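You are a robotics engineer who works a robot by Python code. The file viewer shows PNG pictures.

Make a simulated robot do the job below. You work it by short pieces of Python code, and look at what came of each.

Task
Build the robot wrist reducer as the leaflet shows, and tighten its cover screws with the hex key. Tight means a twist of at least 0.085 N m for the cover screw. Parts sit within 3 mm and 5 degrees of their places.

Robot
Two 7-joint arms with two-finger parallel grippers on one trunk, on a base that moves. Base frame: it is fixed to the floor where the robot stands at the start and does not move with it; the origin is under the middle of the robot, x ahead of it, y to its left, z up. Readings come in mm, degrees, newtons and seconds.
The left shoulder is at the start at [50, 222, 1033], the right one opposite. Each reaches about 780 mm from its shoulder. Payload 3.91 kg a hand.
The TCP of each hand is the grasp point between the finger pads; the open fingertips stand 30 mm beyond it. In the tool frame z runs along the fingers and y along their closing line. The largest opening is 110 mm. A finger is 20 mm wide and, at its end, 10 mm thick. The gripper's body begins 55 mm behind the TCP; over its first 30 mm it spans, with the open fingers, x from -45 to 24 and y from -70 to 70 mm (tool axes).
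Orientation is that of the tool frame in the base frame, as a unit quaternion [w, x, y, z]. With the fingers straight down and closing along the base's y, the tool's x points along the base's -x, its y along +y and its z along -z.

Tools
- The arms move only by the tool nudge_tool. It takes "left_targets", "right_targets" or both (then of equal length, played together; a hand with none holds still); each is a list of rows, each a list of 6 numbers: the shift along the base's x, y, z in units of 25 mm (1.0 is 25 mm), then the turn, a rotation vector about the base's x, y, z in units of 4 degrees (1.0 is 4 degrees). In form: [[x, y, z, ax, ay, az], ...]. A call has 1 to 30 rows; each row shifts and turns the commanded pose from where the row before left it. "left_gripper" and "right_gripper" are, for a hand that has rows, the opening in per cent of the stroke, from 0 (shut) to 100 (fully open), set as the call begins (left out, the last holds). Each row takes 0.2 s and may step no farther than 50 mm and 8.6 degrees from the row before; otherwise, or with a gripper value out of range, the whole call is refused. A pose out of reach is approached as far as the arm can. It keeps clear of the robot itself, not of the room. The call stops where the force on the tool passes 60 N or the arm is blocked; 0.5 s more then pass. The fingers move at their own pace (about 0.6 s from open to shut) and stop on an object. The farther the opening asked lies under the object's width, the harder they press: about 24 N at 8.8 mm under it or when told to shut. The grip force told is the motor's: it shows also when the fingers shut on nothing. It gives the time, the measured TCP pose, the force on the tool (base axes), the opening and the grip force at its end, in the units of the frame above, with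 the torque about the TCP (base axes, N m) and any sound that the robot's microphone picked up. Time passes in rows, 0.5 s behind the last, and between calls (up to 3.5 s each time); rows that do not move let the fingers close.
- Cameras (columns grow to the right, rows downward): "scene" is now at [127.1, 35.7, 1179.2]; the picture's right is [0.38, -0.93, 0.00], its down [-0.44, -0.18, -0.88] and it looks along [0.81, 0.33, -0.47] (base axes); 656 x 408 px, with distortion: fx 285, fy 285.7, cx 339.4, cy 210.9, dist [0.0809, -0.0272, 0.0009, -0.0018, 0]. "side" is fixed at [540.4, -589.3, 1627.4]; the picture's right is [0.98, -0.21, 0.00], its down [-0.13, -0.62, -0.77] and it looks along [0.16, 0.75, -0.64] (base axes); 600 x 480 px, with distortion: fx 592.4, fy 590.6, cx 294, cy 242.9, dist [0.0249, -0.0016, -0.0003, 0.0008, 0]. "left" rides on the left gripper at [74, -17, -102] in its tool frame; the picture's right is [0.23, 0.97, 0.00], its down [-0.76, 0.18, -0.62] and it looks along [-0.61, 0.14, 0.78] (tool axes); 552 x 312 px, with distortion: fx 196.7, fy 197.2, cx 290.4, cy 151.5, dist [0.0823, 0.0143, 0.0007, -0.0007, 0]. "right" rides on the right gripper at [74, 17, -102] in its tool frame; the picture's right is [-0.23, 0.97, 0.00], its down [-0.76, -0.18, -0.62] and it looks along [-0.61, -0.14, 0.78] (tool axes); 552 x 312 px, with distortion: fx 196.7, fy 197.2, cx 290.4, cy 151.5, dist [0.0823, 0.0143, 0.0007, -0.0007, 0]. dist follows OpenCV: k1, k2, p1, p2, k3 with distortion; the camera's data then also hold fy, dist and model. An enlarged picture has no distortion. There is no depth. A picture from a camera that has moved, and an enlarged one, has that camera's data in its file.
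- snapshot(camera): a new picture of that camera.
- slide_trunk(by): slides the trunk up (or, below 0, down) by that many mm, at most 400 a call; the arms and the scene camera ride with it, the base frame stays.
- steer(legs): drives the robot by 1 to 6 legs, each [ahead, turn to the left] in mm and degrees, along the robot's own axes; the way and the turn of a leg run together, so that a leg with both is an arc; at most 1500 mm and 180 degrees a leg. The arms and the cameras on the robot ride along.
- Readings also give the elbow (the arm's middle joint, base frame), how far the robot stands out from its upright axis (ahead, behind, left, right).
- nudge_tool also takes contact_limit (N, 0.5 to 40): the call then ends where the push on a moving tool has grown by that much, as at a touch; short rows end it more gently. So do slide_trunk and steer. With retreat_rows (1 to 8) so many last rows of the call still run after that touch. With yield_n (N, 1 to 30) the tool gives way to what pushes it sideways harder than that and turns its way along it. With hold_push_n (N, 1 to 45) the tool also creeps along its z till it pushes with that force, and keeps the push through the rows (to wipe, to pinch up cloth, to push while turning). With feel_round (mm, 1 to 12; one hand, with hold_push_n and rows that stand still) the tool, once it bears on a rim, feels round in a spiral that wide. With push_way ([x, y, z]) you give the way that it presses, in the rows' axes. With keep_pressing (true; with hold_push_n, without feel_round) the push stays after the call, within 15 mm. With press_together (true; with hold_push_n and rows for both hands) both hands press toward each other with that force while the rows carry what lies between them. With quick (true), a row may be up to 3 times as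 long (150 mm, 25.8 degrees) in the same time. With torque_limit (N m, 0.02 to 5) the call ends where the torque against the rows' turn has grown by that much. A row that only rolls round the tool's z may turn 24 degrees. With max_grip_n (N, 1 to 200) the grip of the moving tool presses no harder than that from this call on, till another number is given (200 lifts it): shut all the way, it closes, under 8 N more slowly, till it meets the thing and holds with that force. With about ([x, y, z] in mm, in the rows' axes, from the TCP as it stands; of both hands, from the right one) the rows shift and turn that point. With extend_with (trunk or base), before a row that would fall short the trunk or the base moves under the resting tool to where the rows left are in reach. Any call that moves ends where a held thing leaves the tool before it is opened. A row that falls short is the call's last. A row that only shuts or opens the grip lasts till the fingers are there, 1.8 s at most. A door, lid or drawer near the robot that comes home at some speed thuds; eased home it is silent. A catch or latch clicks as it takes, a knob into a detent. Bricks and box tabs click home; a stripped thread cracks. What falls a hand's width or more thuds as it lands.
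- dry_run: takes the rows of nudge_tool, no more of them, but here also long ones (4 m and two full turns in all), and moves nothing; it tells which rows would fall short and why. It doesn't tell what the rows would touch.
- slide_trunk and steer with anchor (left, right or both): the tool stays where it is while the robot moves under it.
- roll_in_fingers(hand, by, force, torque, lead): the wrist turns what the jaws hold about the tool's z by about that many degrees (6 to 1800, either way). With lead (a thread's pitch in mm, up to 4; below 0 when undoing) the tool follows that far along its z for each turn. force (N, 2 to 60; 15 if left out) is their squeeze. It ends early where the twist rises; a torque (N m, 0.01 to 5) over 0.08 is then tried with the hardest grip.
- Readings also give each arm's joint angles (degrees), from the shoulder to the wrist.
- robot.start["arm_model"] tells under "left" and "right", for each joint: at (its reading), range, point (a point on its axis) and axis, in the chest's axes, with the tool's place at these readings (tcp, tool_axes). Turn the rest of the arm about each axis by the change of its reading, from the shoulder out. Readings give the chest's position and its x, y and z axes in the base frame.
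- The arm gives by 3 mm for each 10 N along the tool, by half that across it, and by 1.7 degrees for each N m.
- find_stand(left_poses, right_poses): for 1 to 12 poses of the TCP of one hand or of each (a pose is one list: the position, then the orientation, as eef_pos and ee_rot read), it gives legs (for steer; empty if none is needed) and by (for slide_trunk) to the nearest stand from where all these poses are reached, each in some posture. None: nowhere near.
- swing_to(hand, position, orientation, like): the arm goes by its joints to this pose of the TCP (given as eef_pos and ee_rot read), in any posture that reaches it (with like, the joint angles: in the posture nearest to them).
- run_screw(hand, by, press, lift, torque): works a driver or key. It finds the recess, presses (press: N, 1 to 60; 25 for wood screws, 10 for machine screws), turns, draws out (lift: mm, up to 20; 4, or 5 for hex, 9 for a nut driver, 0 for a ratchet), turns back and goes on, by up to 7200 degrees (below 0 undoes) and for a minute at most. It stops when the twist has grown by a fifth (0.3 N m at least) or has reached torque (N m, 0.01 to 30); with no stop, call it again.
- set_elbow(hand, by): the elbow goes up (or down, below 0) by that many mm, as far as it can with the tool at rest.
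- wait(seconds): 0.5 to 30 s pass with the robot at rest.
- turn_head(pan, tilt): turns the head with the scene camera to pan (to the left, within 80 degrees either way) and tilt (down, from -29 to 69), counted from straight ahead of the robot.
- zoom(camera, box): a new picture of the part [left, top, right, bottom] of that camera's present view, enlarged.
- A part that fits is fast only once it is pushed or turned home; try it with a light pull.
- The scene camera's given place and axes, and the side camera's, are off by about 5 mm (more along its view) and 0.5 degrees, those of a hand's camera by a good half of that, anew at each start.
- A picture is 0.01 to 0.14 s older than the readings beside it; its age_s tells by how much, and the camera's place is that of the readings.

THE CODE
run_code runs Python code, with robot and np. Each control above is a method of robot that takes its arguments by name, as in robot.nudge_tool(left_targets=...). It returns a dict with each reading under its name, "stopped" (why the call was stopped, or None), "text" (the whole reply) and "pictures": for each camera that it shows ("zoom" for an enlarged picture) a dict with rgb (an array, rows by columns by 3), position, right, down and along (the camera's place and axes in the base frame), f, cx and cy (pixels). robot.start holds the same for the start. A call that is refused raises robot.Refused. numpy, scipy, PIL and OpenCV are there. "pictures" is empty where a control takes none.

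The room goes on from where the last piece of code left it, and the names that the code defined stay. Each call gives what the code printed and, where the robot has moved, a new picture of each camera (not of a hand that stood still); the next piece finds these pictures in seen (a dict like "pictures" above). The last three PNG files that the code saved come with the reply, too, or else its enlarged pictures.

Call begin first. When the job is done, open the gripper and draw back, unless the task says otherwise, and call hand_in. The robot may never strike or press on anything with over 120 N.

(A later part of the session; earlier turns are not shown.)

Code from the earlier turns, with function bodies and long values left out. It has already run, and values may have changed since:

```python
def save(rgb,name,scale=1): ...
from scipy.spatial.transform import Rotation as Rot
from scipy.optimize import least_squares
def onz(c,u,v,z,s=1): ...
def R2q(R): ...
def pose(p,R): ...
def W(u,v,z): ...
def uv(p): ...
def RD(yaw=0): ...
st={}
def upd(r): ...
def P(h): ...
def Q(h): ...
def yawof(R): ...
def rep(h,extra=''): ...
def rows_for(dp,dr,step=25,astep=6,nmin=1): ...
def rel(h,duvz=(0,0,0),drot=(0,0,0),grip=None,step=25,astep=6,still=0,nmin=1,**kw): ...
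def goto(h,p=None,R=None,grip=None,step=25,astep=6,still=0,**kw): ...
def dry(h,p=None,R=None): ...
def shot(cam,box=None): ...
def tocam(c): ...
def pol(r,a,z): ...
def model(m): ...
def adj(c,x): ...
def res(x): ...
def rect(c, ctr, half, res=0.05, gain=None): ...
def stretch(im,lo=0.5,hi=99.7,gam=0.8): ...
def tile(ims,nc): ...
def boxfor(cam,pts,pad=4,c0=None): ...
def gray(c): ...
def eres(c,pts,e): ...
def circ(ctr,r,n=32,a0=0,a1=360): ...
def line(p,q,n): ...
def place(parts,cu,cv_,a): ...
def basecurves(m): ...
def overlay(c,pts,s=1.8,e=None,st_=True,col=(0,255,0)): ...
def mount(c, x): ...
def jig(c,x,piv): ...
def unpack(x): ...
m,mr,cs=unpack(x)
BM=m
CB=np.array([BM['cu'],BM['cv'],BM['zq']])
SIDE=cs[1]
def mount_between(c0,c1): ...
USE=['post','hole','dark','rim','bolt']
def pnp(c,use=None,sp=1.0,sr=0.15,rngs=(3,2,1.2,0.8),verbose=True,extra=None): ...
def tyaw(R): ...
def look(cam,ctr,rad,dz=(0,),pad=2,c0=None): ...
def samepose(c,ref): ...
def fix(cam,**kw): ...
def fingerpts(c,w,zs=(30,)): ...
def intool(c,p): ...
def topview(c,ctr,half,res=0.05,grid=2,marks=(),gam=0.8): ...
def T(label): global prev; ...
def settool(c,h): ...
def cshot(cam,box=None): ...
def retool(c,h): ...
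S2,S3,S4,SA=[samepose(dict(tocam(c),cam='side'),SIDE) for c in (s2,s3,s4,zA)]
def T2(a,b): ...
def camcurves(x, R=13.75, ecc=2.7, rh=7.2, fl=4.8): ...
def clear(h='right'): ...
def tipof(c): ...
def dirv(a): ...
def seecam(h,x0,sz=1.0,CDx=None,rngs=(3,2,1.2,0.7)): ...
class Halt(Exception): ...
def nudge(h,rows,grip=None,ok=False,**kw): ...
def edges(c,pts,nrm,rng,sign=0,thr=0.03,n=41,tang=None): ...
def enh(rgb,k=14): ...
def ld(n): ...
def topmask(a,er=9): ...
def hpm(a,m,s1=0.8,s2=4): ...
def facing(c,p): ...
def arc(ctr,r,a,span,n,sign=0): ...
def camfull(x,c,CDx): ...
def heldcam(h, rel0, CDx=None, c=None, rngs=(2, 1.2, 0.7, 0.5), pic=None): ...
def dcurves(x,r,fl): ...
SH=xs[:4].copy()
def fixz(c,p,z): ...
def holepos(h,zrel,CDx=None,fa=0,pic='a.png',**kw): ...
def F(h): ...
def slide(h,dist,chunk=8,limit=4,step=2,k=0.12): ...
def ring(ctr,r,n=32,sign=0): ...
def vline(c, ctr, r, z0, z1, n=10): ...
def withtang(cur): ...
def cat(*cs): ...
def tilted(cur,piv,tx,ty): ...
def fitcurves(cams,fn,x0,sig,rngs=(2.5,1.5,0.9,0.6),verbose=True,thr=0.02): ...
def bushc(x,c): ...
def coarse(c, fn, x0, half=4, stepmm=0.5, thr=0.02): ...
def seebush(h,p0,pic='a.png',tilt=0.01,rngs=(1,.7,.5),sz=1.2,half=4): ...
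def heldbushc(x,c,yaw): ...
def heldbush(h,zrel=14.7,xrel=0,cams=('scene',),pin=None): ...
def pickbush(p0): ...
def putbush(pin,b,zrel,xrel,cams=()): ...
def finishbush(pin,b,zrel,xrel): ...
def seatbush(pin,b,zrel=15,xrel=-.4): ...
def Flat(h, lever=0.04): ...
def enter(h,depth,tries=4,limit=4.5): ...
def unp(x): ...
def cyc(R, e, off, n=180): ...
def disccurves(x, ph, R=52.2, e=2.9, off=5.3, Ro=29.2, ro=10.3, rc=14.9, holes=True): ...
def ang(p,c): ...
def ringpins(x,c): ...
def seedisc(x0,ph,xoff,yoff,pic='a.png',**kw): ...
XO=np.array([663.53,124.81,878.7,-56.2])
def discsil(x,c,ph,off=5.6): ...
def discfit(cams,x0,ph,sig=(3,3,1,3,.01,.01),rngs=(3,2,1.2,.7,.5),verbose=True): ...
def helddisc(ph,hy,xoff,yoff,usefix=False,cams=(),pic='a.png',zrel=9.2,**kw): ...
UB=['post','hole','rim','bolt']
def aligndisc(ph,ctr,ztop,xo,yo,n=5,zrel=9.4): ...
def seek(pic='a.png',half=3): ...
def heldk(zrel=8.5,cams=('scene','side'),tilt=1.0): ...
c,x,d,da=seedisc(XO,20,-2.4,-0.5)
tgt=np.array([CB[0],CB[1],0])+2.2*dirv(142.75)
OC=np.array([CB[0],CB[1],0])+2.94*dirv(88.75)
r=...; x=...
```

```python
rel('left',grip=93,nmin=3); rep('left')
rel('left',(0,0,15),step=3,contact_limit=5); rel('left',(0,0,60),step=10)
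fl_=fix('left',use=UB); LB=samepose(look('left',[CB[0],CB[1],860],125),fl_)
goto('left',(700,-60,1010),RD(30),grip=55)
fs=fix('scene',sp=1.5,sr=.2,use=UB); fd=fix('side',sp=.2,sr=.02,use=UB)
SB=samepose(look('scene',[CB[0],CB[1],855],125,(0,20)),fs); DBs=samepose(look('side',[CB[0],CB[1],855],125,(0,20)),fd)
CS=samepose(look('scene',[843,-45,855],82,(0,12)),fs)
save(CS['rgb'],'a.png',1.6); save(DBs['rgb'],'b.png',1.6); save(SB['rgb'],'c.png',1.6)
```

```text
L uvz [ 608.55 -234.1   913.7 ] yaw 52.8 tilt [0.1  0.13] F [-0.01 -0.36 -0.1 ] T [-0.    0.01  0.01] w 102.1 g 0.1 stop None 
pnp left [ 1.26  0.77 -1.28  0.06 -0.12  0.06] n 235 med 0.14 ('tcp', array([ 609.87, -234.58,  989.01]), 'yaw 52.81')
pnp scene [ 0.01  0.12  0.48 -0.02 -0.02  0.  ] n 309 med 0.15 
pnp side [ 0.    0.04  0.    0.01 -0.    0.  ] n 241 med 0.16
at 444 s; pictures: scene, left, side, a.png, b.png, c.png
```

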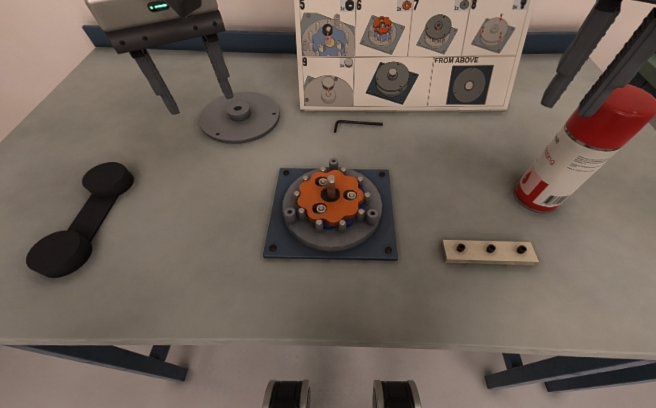

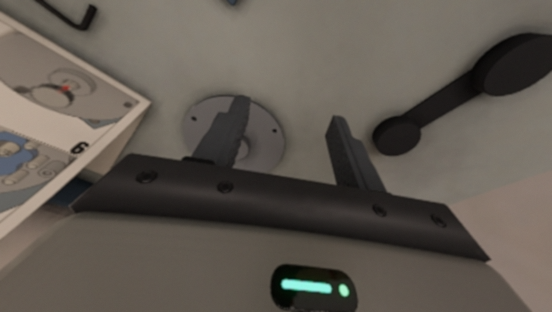

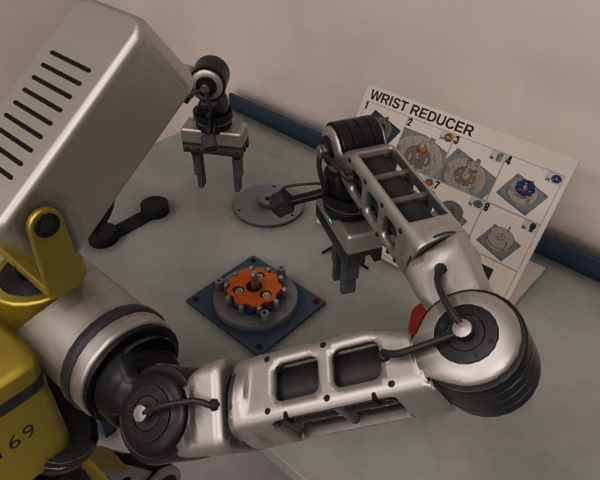

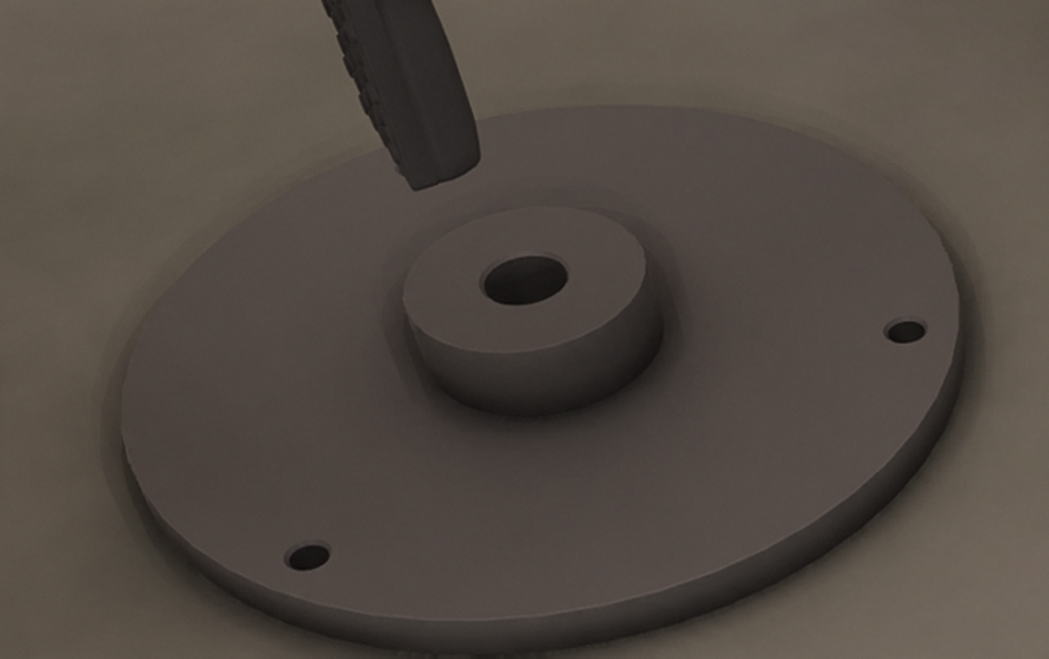

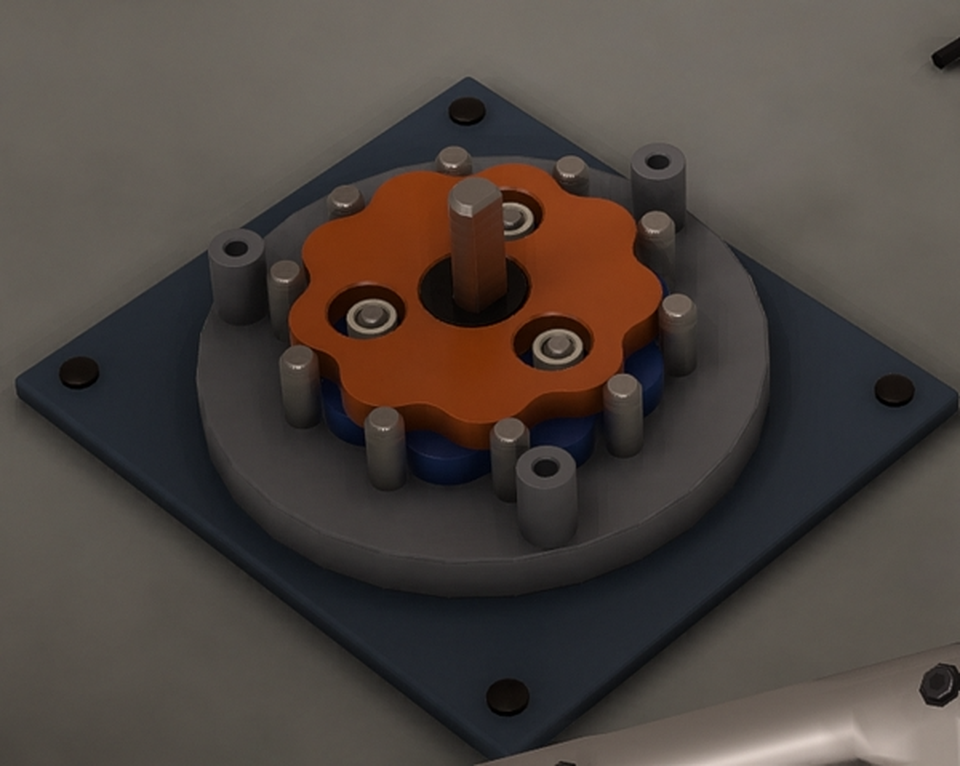

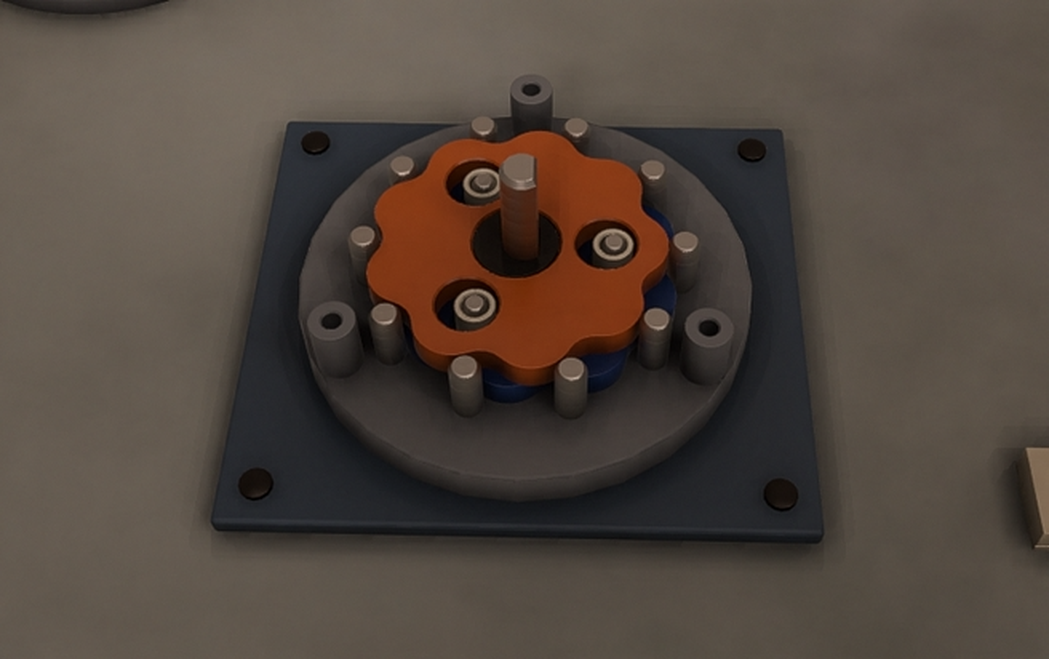

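```python
def platec(x,c):
    pu,pv,zt,zb=x; parts=[]; cn=[(pu,-pv),(pu,pv),(-pu,pv),(-pu,-pv)]
    cl=Rot.from_euler('z',-BM['a'],degrees=True).apply(c['position']-[BM['cu'],BM['cv'],0])
    for i in range(4):
        a=np.array(cn[i]);b=np.array(cn[(i+1)%4]); p,N=line([*(a+.03*(b-a)),zt],[*(b+.03*(a-b)),zt],24)
        if (cl-p[12])@N[0]>0: p[:,2]=zb
        parts.append(((p,N),1,'plate'))
    return place(parts,BM['cu'],BM['cv'],BM['a'])
print(onz(SB,288,122,853,1.6)-CB,onz(SB,781,129,853,1.6)-CB,onz(SB,212,528,846,1.6)-CB,onz(SB,822,541,846,1.6)-CB)
PL=fitcurves([SB,DBs,LB,cs[0],cs[1],cs[2],cs[10]],platec,[83.3,93.3,853,846.3],[1,1,1,1],rngs=(2,1.2,.7))
def pnp(c,use=None,sp=1.0,sr=0.15,rngs=(3,2,1.2,0.8),verbose=True):
    use=USE if use is None else use
    pts,nr,sg,lab=basecurves(BM); k=np.isin(lab,use); pts,nr,sg=pts[k],nr[k],sg[k]
    if 'plate' in use: e=platec(PL,c); pts=np.r_[pts,e[0]];nr=np.r_[nr,e[1]];sg=np.r_[sg,e[2]]
    if 'cover' in use: e=coverc(np.r_[COV,0,0],c); pts=np.r_[pts,e[0]];nr=np.r_[nr,e[1]];sg=np.r_[sg,e[2]]
    gray(c); piv=c['tp'] if 'tp' in c else c['position']; x=np.zeros(6)
    for rng in rngs:
        e=edges(jig(c,x,piv),pts,nr,rng,sg)
        def f(x):
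            r_=eres(jig(c,x,piv),pts,e)/0.25; s=rng/0.8
            return np.r_[np.sign(r_)*np.sqrt(np.log1p((r_/s)**2))*s*0.5,x[:3]/sp,x[3:]/sr]
        x=least_squares(f,x,max_nfev=15).x
    c2=jig(c,x,piv); r_=eres(c2,pts,e)
    if verbose: print('pnp',c['cam'],x,'n',len(r_),'med %.2f'%np.median(np.abs(r_)), ('tcp',c2['tp'],'yaw %.2f'%tyaw(c2['tR'])) if 'tp' in c2 else '')
    return c2
def fix(cam,rad=80,**kw):
    if cam=='side': kw.setdefault('sp',.2); kw.setdefault('sr',.02)
    if cam=='scene': kw.setdefault('sp',1.5); kw.setdefault('sr',.2)
    if 'plate' in kw.get('use',USE): return pnp(look(cam,[CB[0],CB[1],853],118,(0,20)),**kw)
    return pnp(look(cam,CB,rad,(0,-30)),**kw)
for c in (SB,DBs,LB): pnp(c,use=['plate','bolt'])
pc,e=T2((CS,526,278),(SA,260,192)); print(pc,e)
h1_,e=T2((CS,905,330),(SA,404,292)); h2_,e2=T2((CS,308,556),(SA,86,263)); print(h1_,h2_,e,e2,ang(h1_,pc),ang(h2_,pc),np.linalg.norm((h1_-pc)[:2]))
CV=dict(R=75.8,T=6.,Rb=21.,Hb=15.,rb=7.6,rh=3.9,Rq=67.44)
def coverc(x,c,m=None):
    # x: centre u,v, z of plate top, hole direction, tilts
    m=CV if m is None else m; z=x[2]; ctr=np.array([x[0],x[1],z]); a=facing(c,ctr)
    D=np.linalg.norm(c['position'][:2]-ctr[:2]); parts=[]
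    p,N=circ(ctr,m['R'],90); fac=((c['position']-p)*N).sum(1)>0
    fac=c.setdefault('cfac',fac); p[fac,2]-=m['T']; parts.append((p,N,np.zeros(90)))
    parts.append(ring(ctr+[0,0,m['Hb']],m['Rb'],48))
    for k in range(3): parts.append(ring(ctr+m['Rq']*dirv(x[3]+120*k),m['rh'],20,1))
    return tilted(cat(*parts),ctr,x[4],x[5])
ks=['R','T','Rb','Hb','rh']
xc=fitcurves([CS,SA],lambda x,c:coverc(np.r_[x[:4],0,0],c,dict(CV,**dict(zip(ks,x[4:])))),[pc[0],pc[1],h1_[2],ang(h1_,pc),75.8,6,21,pc[2]-h1_[2],3.9],[2,2,1,2,1,1,2,2,.5],rngs=(2.5,1.5,1,.6))
CV.update(zip(ks,xc[4:])); XCV=xc[:4].copy()
save(overlay(CS,coverc(np.r_[XCV,0,0],CS)[0],1.6),'a.png'); save(overlay(SB,platec(PL,SB)[0],1.6),'b.png')
```

```text
[ 86.78  93.22 -36.92] [ 83.19 -96.34 -36.92] [-81.51  98.07 -43.92] [-85.83 -93.75 -43.92]
fit [ 85.13  95.14 853.23 846.83] [(91, 0.18), (94, 0.1), (63, 0.18), (89, 0.1), (95, 0.09), (62, 0.17), (61, 0.2)]
pnp scene [ 0.36  0.16 -0.11 -0.02  0.04 -0.02] n 171 med 0.18 
pnp side [-0.39 -0.16  0.27 -0.01 -0.01 -0.  ] n 174 med 0.10 
pnp left [ 0.08  0.09 -0.13 -0.06  0.02  0.04] n 123 med 0.18 ('tcp', array([ 609.95, -234.49,  988.88]), 'yaw 52.84')
[843.05 -46.13 868.07] [0.04, 0.04]
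[ 847.47 -112.79  853.53] [783.45 -15.29 853.55] [0.06, 0.06] [0.07, 0.07] -86.20779058291268 152.6433459766404 66.80105282317007
fit [843.15 -45.84 853.56 -86.73  77.46   7.17  21.89  14.49   3.59] [(169, 0.1), (192, 0.15)]
at 444 s; pictures: a.png, b.png
```

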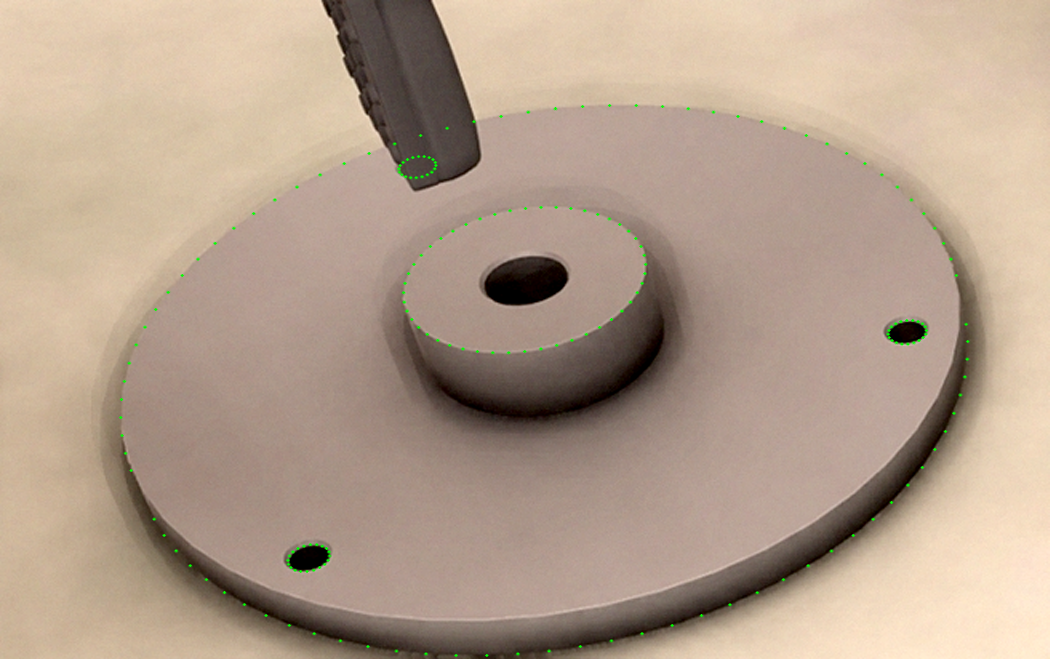

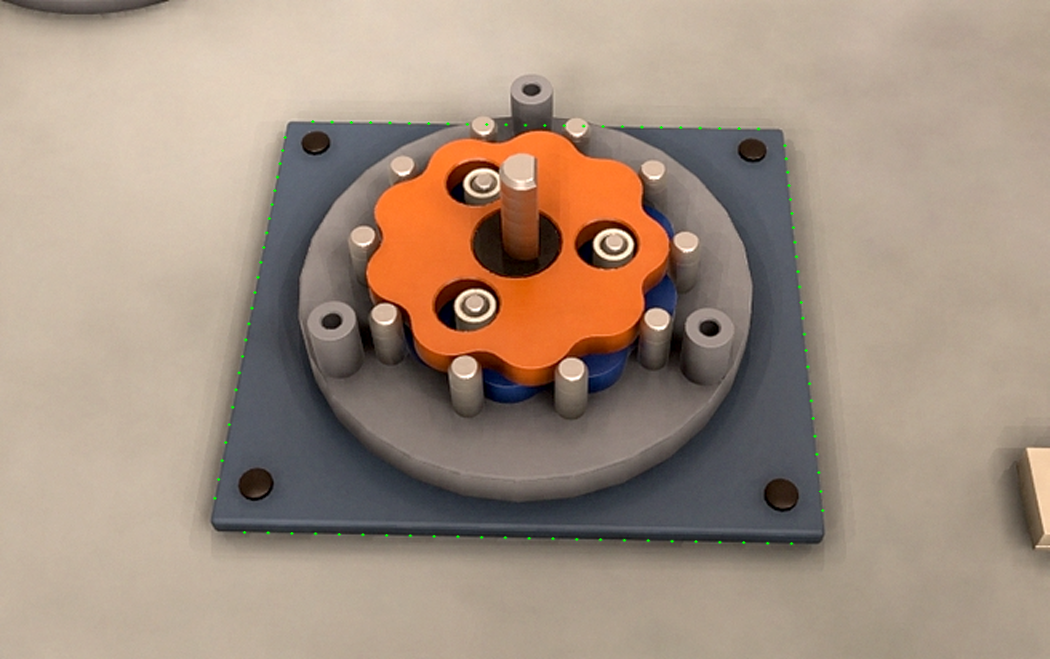

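```python
print(dry('left',(843,-46,889),RD(33.3)))
goto('left',(843,-46,935),RD(33.3),step=15,still=1); rep('left',st['left_joint angles'])
def seecover(x0,pic='a.png',sig=(3,3,1,2,.01,.01),rngs=(3,2,1.2,.7)):
    c=look('left',x0[:3],80); x=fitcurves([c],lambda x,c:coverc(x,c),np.r_[x0[:4],0,0],sig,rngs=rngs)
    d=x[:3]-tipof(c); print('plate top - tip',d,'hole-yaw %.2f'%(x[3]-tyaw(c['tR']))); save(overlay(c,coverc(x,c)[0]),pic); return c,x,d
XCV[3]=33.3
c,x,d=seecover(XCV)
```

```text
every row is in reach
L uvz [843.26 -47.99 933.9 ] yaw 33.1 tilt [0.12 0.34] F [ 0.18  0.24 -0.1 ] T [-0.02 -0.02  0.01] w 60.7 g 0.1 stop None [90.2, 16.4, -87.1, 37.0, -92.5, 91.9, -126.3]
fit [840.59 -47.27 853.64  33.13   0.    -0.  ] [(172, 0.16)]
plate top - tip [ -3.09   1.26 -48.89] hole-yaw 0.20
at 447 s; pictures: scene, left, side, a.png
```

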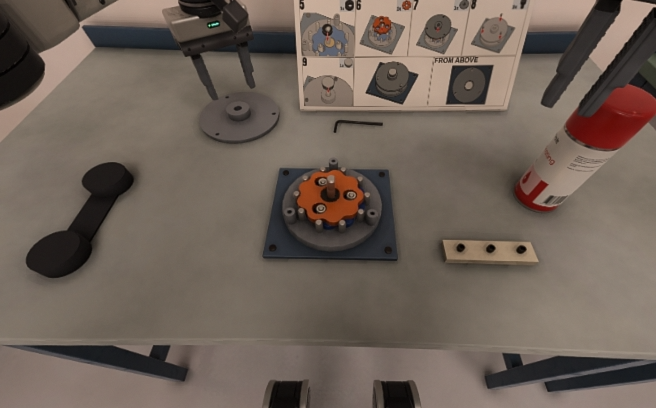

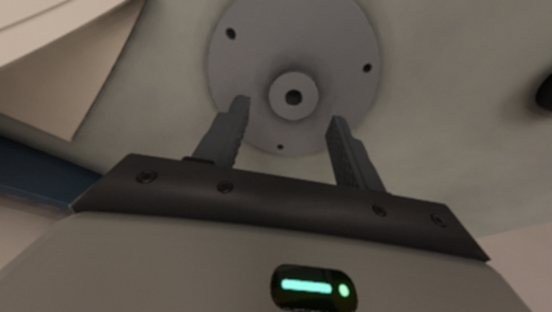

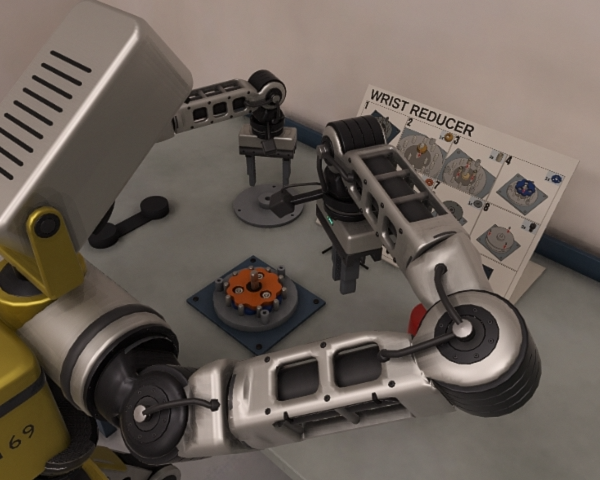

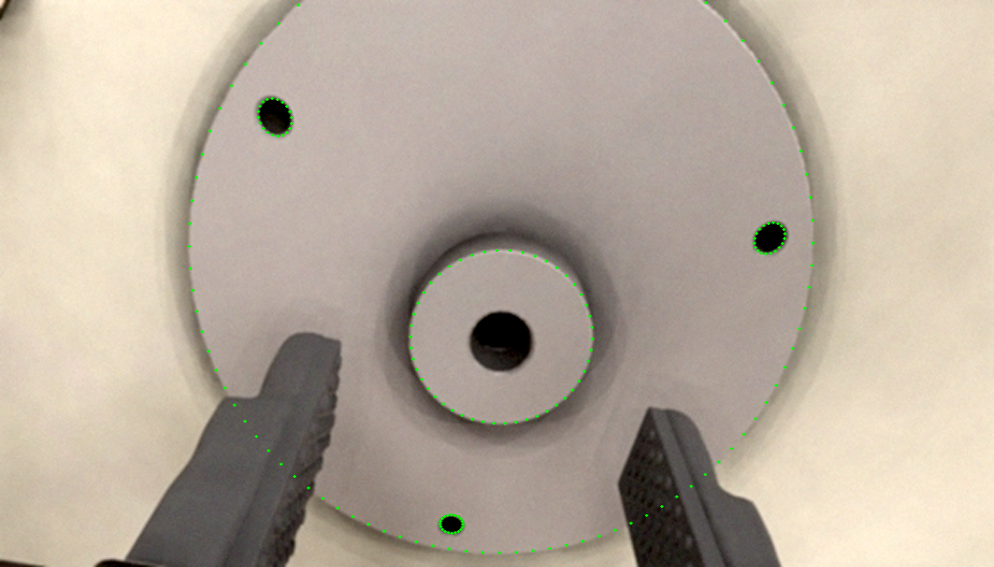

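```python
rel('left',(d[0],d[1],d[2]+18),step=8,contact_limit=4,still=1)
for i in range(3):
    c,x,d=seecover(XCV)
    if i>0 and np.linalg.norm(d[:2])<0.6 and -2<d[2]<-0.3: break
    rel('left',(.7*d[0],.7*d[1],d[2]+1.2),step=4,contact_limit=4,still=1,ok=True); rep('left')
rel('left',grip=0,nmin=3); rep('left')
rel('left',(0,0,6),step=1.5,still=3); rep('left')
def heldcover(usefix=False,cams=(),pic='a.png',use=('plate','bolt'),hy=0.2):
    c0=fix('left',verbose=False,use=use) if usefix else cshot('left'); yaw=tyaw(c0['tR']); ctr=tipof(c0)+[0,0,-1.2]
    cs_=[samepose(look('left',ctr,80),c0)]
    for n in cams: cs_.append(samepose(look(n,ctr,80,(-7,14)),SIDE if n=='side' else fix(n,verbose=False,use=use)))
    x=fitcurves(cs_,lambda x,c:coverc(x,c),np.r_[ctr,yaw+hy,0,0],[2,2,1.5,2,2,2],rngs=(2,1.2,.7))
    d=x[:3]-tipof(c0); print('in hand',d,'hole-yaw %.2f'%(x[3]-yaw),'tilt',x[4:])
    if pic: save(overlay(cs_[0],coverc(x,cs_[0])[0]),pic)
    for c,n in zip(cs_[1:],'bc'): save(overlay(c,coverc(x,c)[0],1.4),n+'.png')
    return x
x=heldcover(); upd(robot.wait(seconds=2)); x=heldcover(); rep('left')
```

```text
fit [841.34 -46.42 852.44  33.27   0.    -0.  ] [(168, 0.14)]
plate top - tip [  0.29  -1.73 -17.24] hole-yaw 0.23
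L uvz [840.26 -46.33 888.9 ] yaw 33.1 tilt [0.12 0.34] F [ 0.15 -1.34  0.2 ] T [-0.   -0.04 -0.03] w 60.7 g 0.1 stop None 
fit [841.5  -46.47 854.73  33.06   0.    -0.  ] [(148, 0.12)]
plate top - tip [ 0.26 -0.39 -2.04] hole-yaw 0.10
L uvz [840.28 -46.47 888.6 ] yaw 33.1 tilt [0.23 0.22] F [-0.97 -0.66  1.6 ] T [-0.01  0.02 -0.03] w 60.5 g 0.0 stop None 
fit [841.35 -46.52 854.73  33.08   0.    -0.  ] [(143, 0.13)]
plate top - tip [ 0.14 -0.24 -1.66] hole-yaw 0.13
L uvz [840.23 -46.55 889.2 ] yaw 33.1 tilt [0.12 0.23] F [ 1.16 -0.1   2.5 ] T [-0.01  0.03 -0.01] w 43.0 g 24.2 stop None 
L uvz [841.34 -47.23 891.4 ] yaw 33.1 tilt [0.12 0.23] F [ 0.07 -0.42 -5.2 ] T [ 0.04  0.01 -0.02] w 43.0 g 23.8 stop None 
fit [842.15 -46.58 857.52  33.09   0.3   -0.24] [(146, 0.1)]
in hand [ 0.02  0.05 -2.  ] hole-yaw 0.20 tilt [ 0.3  -0.24]
fit [842.22 -46.48 857.47  33.09   0.33  -0.25] [(151, 0.11)]
in hand [ 0.02  0.05 -1.96] hole-yaw 0.19 tilt [ 0.33 -0.25]
L uvz [841.34 -47.23 891.3 ] yaw 33.1 tilt [0.12 0.23] F [-0.04 -0.22 -5.  ] T [0.06 0.03 0.03] w 43.0 g 24.0 stop None
at 455 s; pictures: scene, left, side, a.png
```

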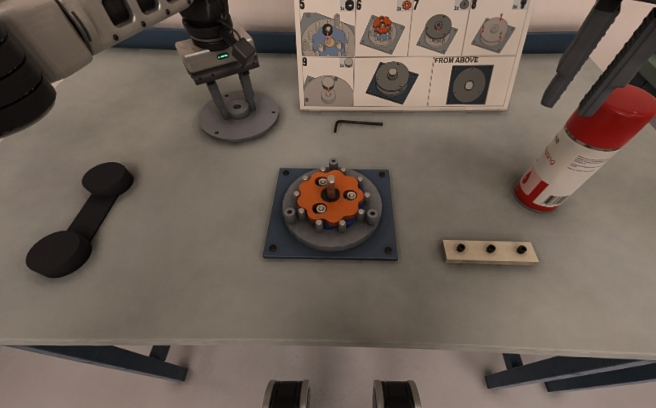

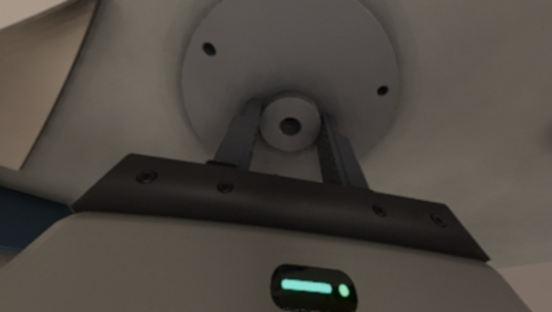

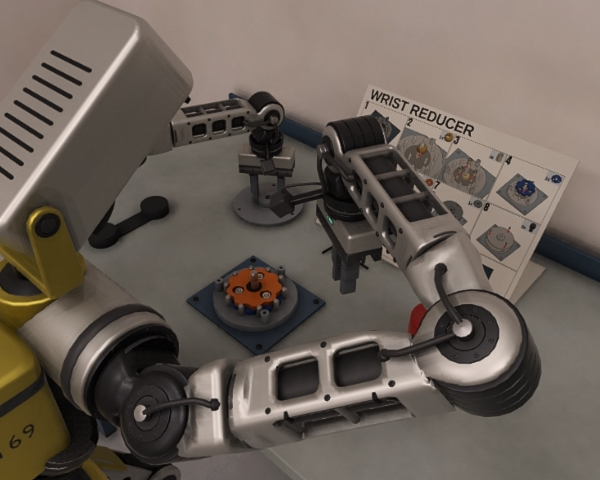

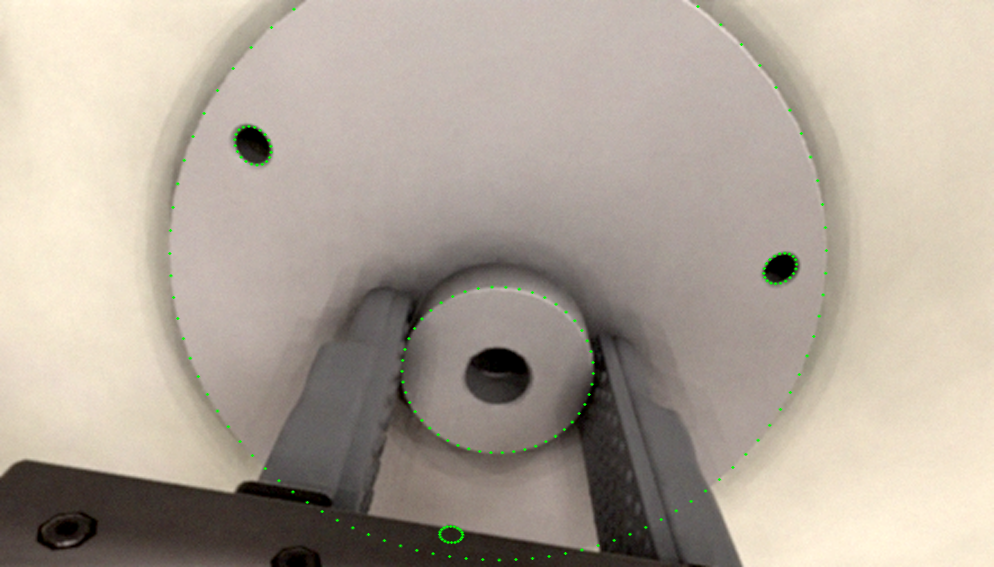

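```python
rel('left',(0,0,8),step=3); rel('left',(-90,-10,0),step=8); x=heldcover(pic=None)
rel('left',(0,0,82),step=6)
goto('left',(CB[0],CB[1],980),RD(-1.45),step=8,astep=2,still=2); rep('left',st['left_joint angles'])
x=heldcover(True,('side','scene')); print('to shaft',SH[:2]-x[:2],-1.25-x[3],'gap',x[2]-CV['T']-SH[2])
```

```text
fit [751.48 -58.69 866.94  33.18   0.39  -0.31] [(140, 0.11)]
in hand [ 0.01  0.05 -1.98] hole-yaw 0.18 tilt [ 0.39 -0.31]
L uvz [ 611.21 -236.39  980.2 ] yaw -1.4 tilt [ 0.04 -0.25] F [-0.14  0.84 -4.5 ] T [0.02 0.02 0.04] w 43.0 g 24.2 stop None [93.0, 18.7, -82.2, 102.6, -85.3, 97.6, -97.0]
fit [ 612.46 -236.28  946.51   -1.3    -0.23    0.22] [(146, 0.25), (168, 0.11), (180, 0.12)]
in hand [ 0.16  0.02 -1.8 ] hole-yaw 0.22 tilt [-0.23  0.22]
to shaft [-1.46  0.91] 0.053657492152927144 gap 14.809081784485102
at 469 s; pictures: scene, left, side, a.png, b.png, c.png
```

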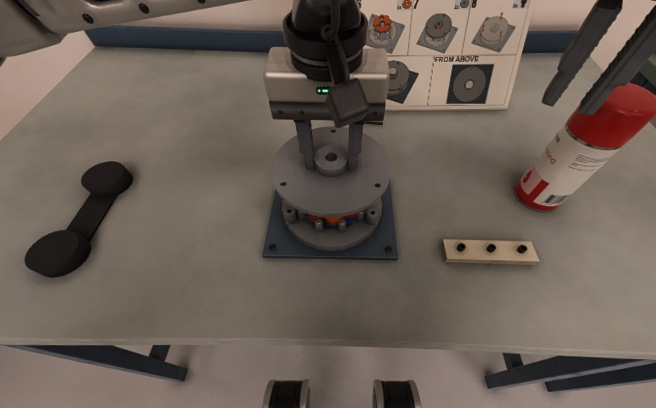

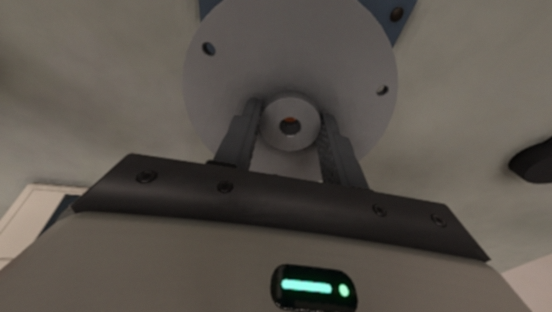

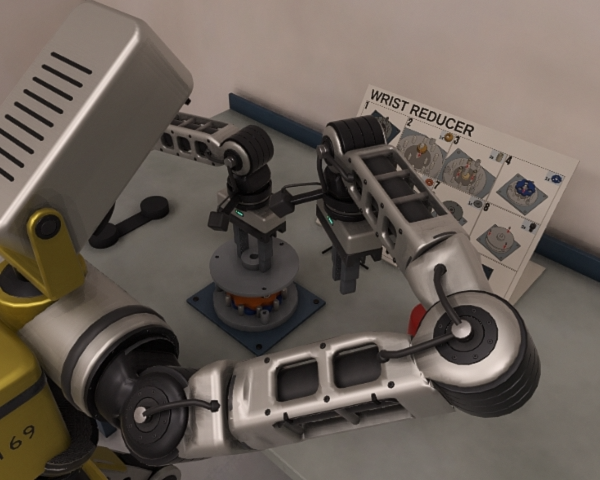

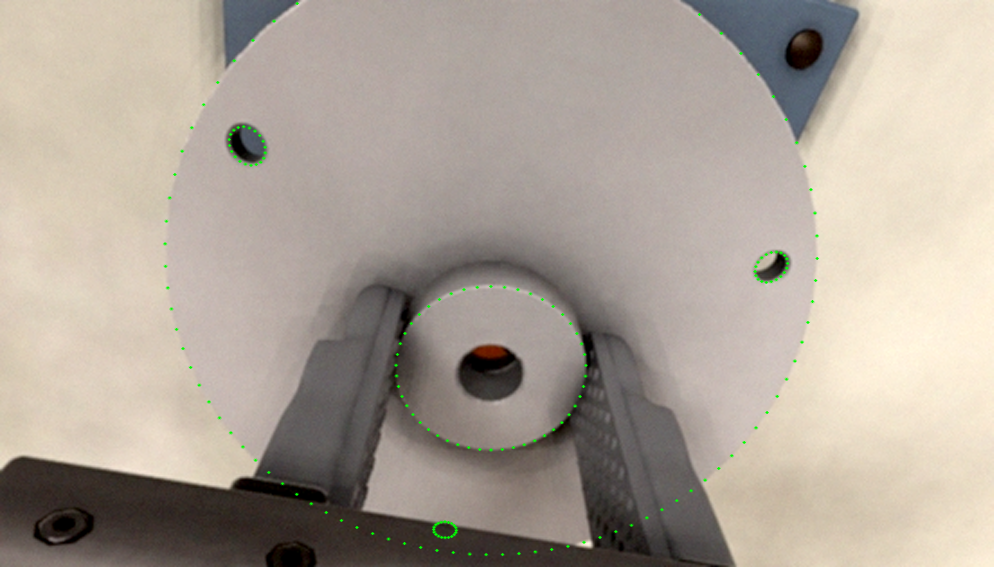

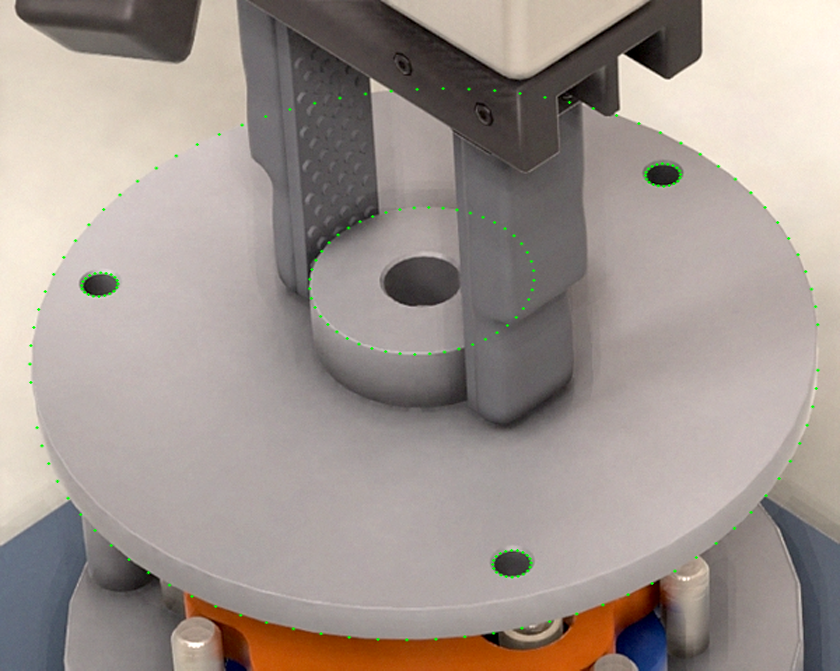

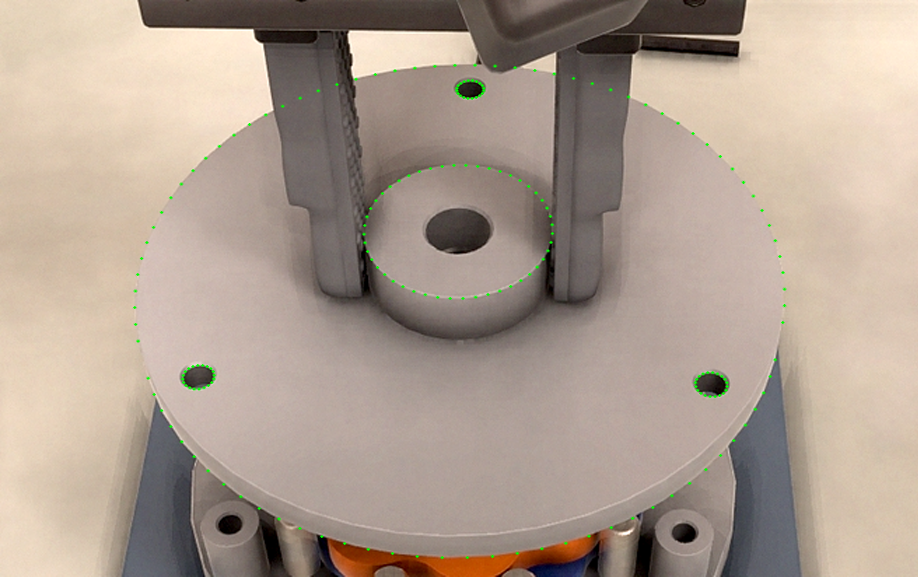

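```python
UP=('plate','bolt','rim')
def cov2(x0,dims=False):
    cs_=[samepose(look('side',x0[:3],80,(-7,14)),SIDE),samepose(look('scene',x0[:3],80,(-7,14)),fix('scene',verbose=False,use=('plate','bolt')))]
    if dims:
        ks=['R','T','Rb','Hb','rh','Rq']
        x=fitcurves(cs_,lambda x,c:coverc(x[:6],c,dict(CV,**dict(zip(ks,x[6:])))),np.r_[x0,[CV[k] for k in ks]],[2,2,2,1,1,1,1,1,1,1,.5,.5],rngs=(1.5,1,.6)); CV.update(zip(ks,x[6:])); x=x[:6]
    else: x=fitcurves(cs_,lambda x,c:coverc(x,c),x0,[2,2,2,1,1,1],rngs=(2,1.2,.6))
    print('to shaft',SH[:2]-x[:2],'da %.2f'%(-1.25-x[3]),'gap %.1f'%(x[2]-CV['T']-SH[2]))
    for c,n in zip(cs_,'bc'): save(overlay(c,coverc(x,c)[0],1.4),n+'.png')
    return x
x=cov2(x,True); print(CV)
for i in range(5):
    e=SH[:2]-x[:2]; gap=x[2]-CV['T']-SH[2]; da=-1.25-x[3]
    if gap<3.2 and np.linalg.norm(e)<0.45: break
    dz=2-gap if gap>3 else 0
    rel('left',(.8*e[0],.8*e[1],dz),(0,0,.7*da),step=4,contact_limit=4,still=2); x=cov2(x+np.r_[.8*e,dz,0,0,0])
```

```text
fit [ 612.63 -236.22  946.3    -1.27   -0.18    0.14   77.43    6.76   21.92   14.56    3.53   67.35] [(172, 0.06), (178, 0.09)]
to shaft [-1.63  0.85] da 0.02 gap 15.0
{'R': np.float64(77.43050648418398), 'T': np.float64(6.758094108950809), 'Rb': np.float64(21.918864532248357), 'Hb': np.float64(14.556786879952305), 'rb': 7.6, 'rh': np.float64(3.533960767268297), 'Rq': np.float64(67.35402004494956)}
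fit [ 611.85 -235.27  933.33   -1.28   -0.14    0.06] [(170, 0.08), (172, 0.09)]
to shaft [-0.85 -0.1 ] da 0.03 gap 2.0
fit [ 611.04 -235.83  933.23   -1.26   -0.17    0.13] [(168, 0.07), (177, 0.08)]
to shaft [-0.04  0.46] da 0.01 gap 1.9
fit [ 611.   -235.85  933.19   -1.28   -0.16    0.16] [(170, 0.07), (179, 0.1)]
to shaft [0.   0.48] da 0.03 gap 1.9
fit [ 611.16 -234.79  932.75   -1.29   -0.14    0.15] [(172, 0.06), (174, 0.09)]
to shaft [-0.16 -0.58] da 0.04 gap 1.5
fit [ 610.28 -235.81  932.27   -1.26   -0.12    0.12] [(172, 0.07), (176, 0.09)]
to shaft [0.72 0.44] da 0.01 gap 1.0
at 474 s; pictures: scene, left, side, b.png, c.png
```

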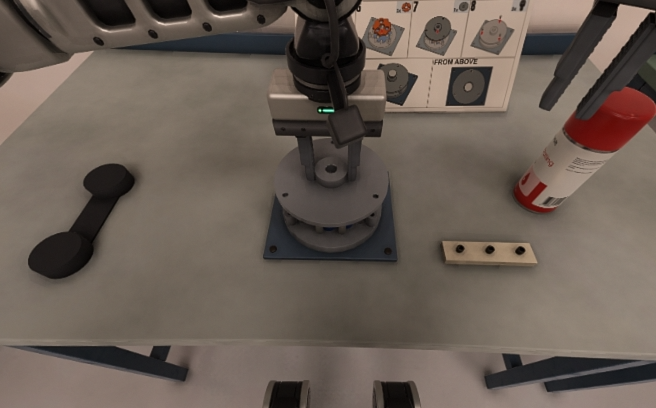

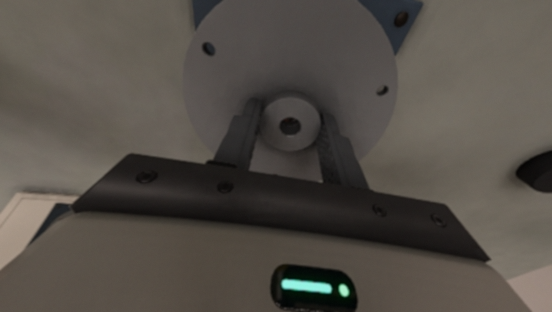

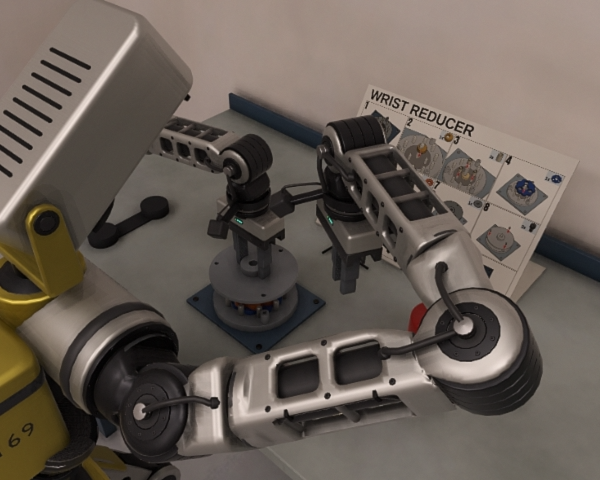

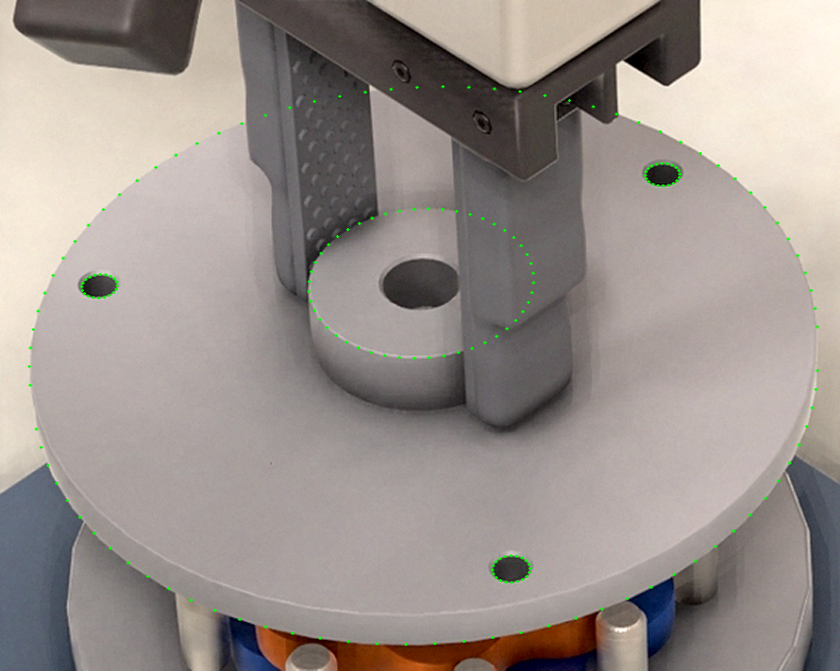

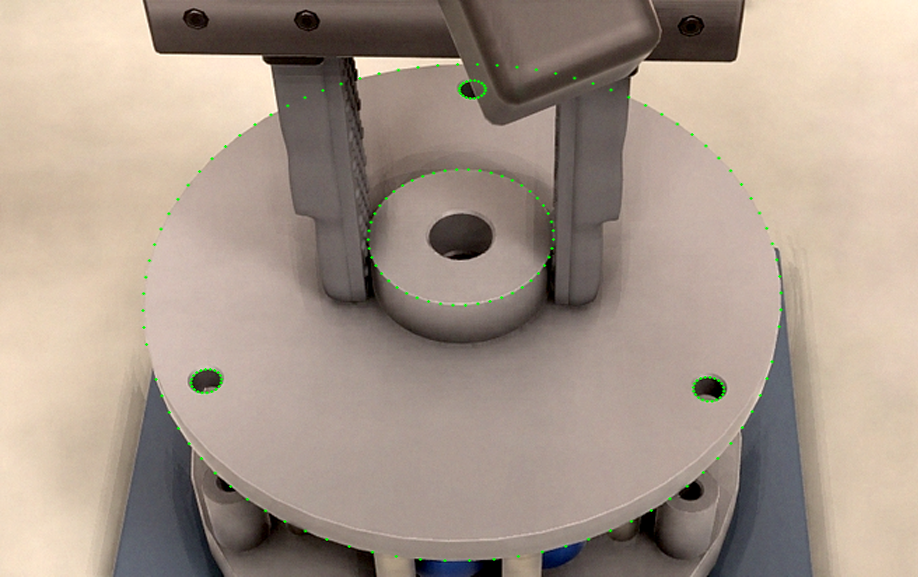

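```python
rel('left',(.4,.25,0))
ok=enter('left',12); x=cov2(x+[0,0,-12,0,0,0]); print(ok)
if ok and x[2]<922.5:
    dz=x[2]-(BM['zq']+CV['T']+2.0); ok=slide('left',dz,chunk=8,limit=5); x=cov2(x+[0,0,-dz,0,0,0]); print(ok)
```

```text
L uvz [ 610.   -235.51  955.5 ] yaw -1.4 tilt [ 0.04 -0.25] F [ 0.25  0.69 -4.6 ] T [ 0.02 -0.02  0.01] w 43.0 g 24.0 stop None 
fit [ 611.07 -234.79  920.85   -1.29   -0.17    0.2 ] [(171, 0.07), (168, 0.09)]
to shaft [-0.07 -0.58] da 0.04 gap -10.4
True
L uvz [ 609.89 -235.32  947.3 ] yaw -1.4 tilt [-0.   -0.36] F [ 0.95 -1.42 -4.1 ] T [-0.04  0.02  0.02] w 43.0 g 23.3 stop None 
L uvz [ 610.69 -235.4   939.7 ] yaw -1.4 tilt [ 0.04 -0.25] F [ 0.02 -0.14 -4.6 ] T [ 0.01 -0.01 -0.01] w 43.0 g 24.2 stop None 
L uvz [ 610.01 -234.29  933.8 ] yaw -1.4 tilt [ 0.04 -0.25] F [-0.45 -0.29 -4.8 ] T [0.02 0.02 0.01] w 43.0 g 24.1 stop None 
fit [ 610.83 -234.76  898.58   -1.28   -0.17    0.19] [(168, 0.08), (169, 0.09)]
to shaft [ 0.17 -0.61] da 0.03 gap -32.7
True
at 482 s; pictures: scene, left, side, b.png, c.png
```

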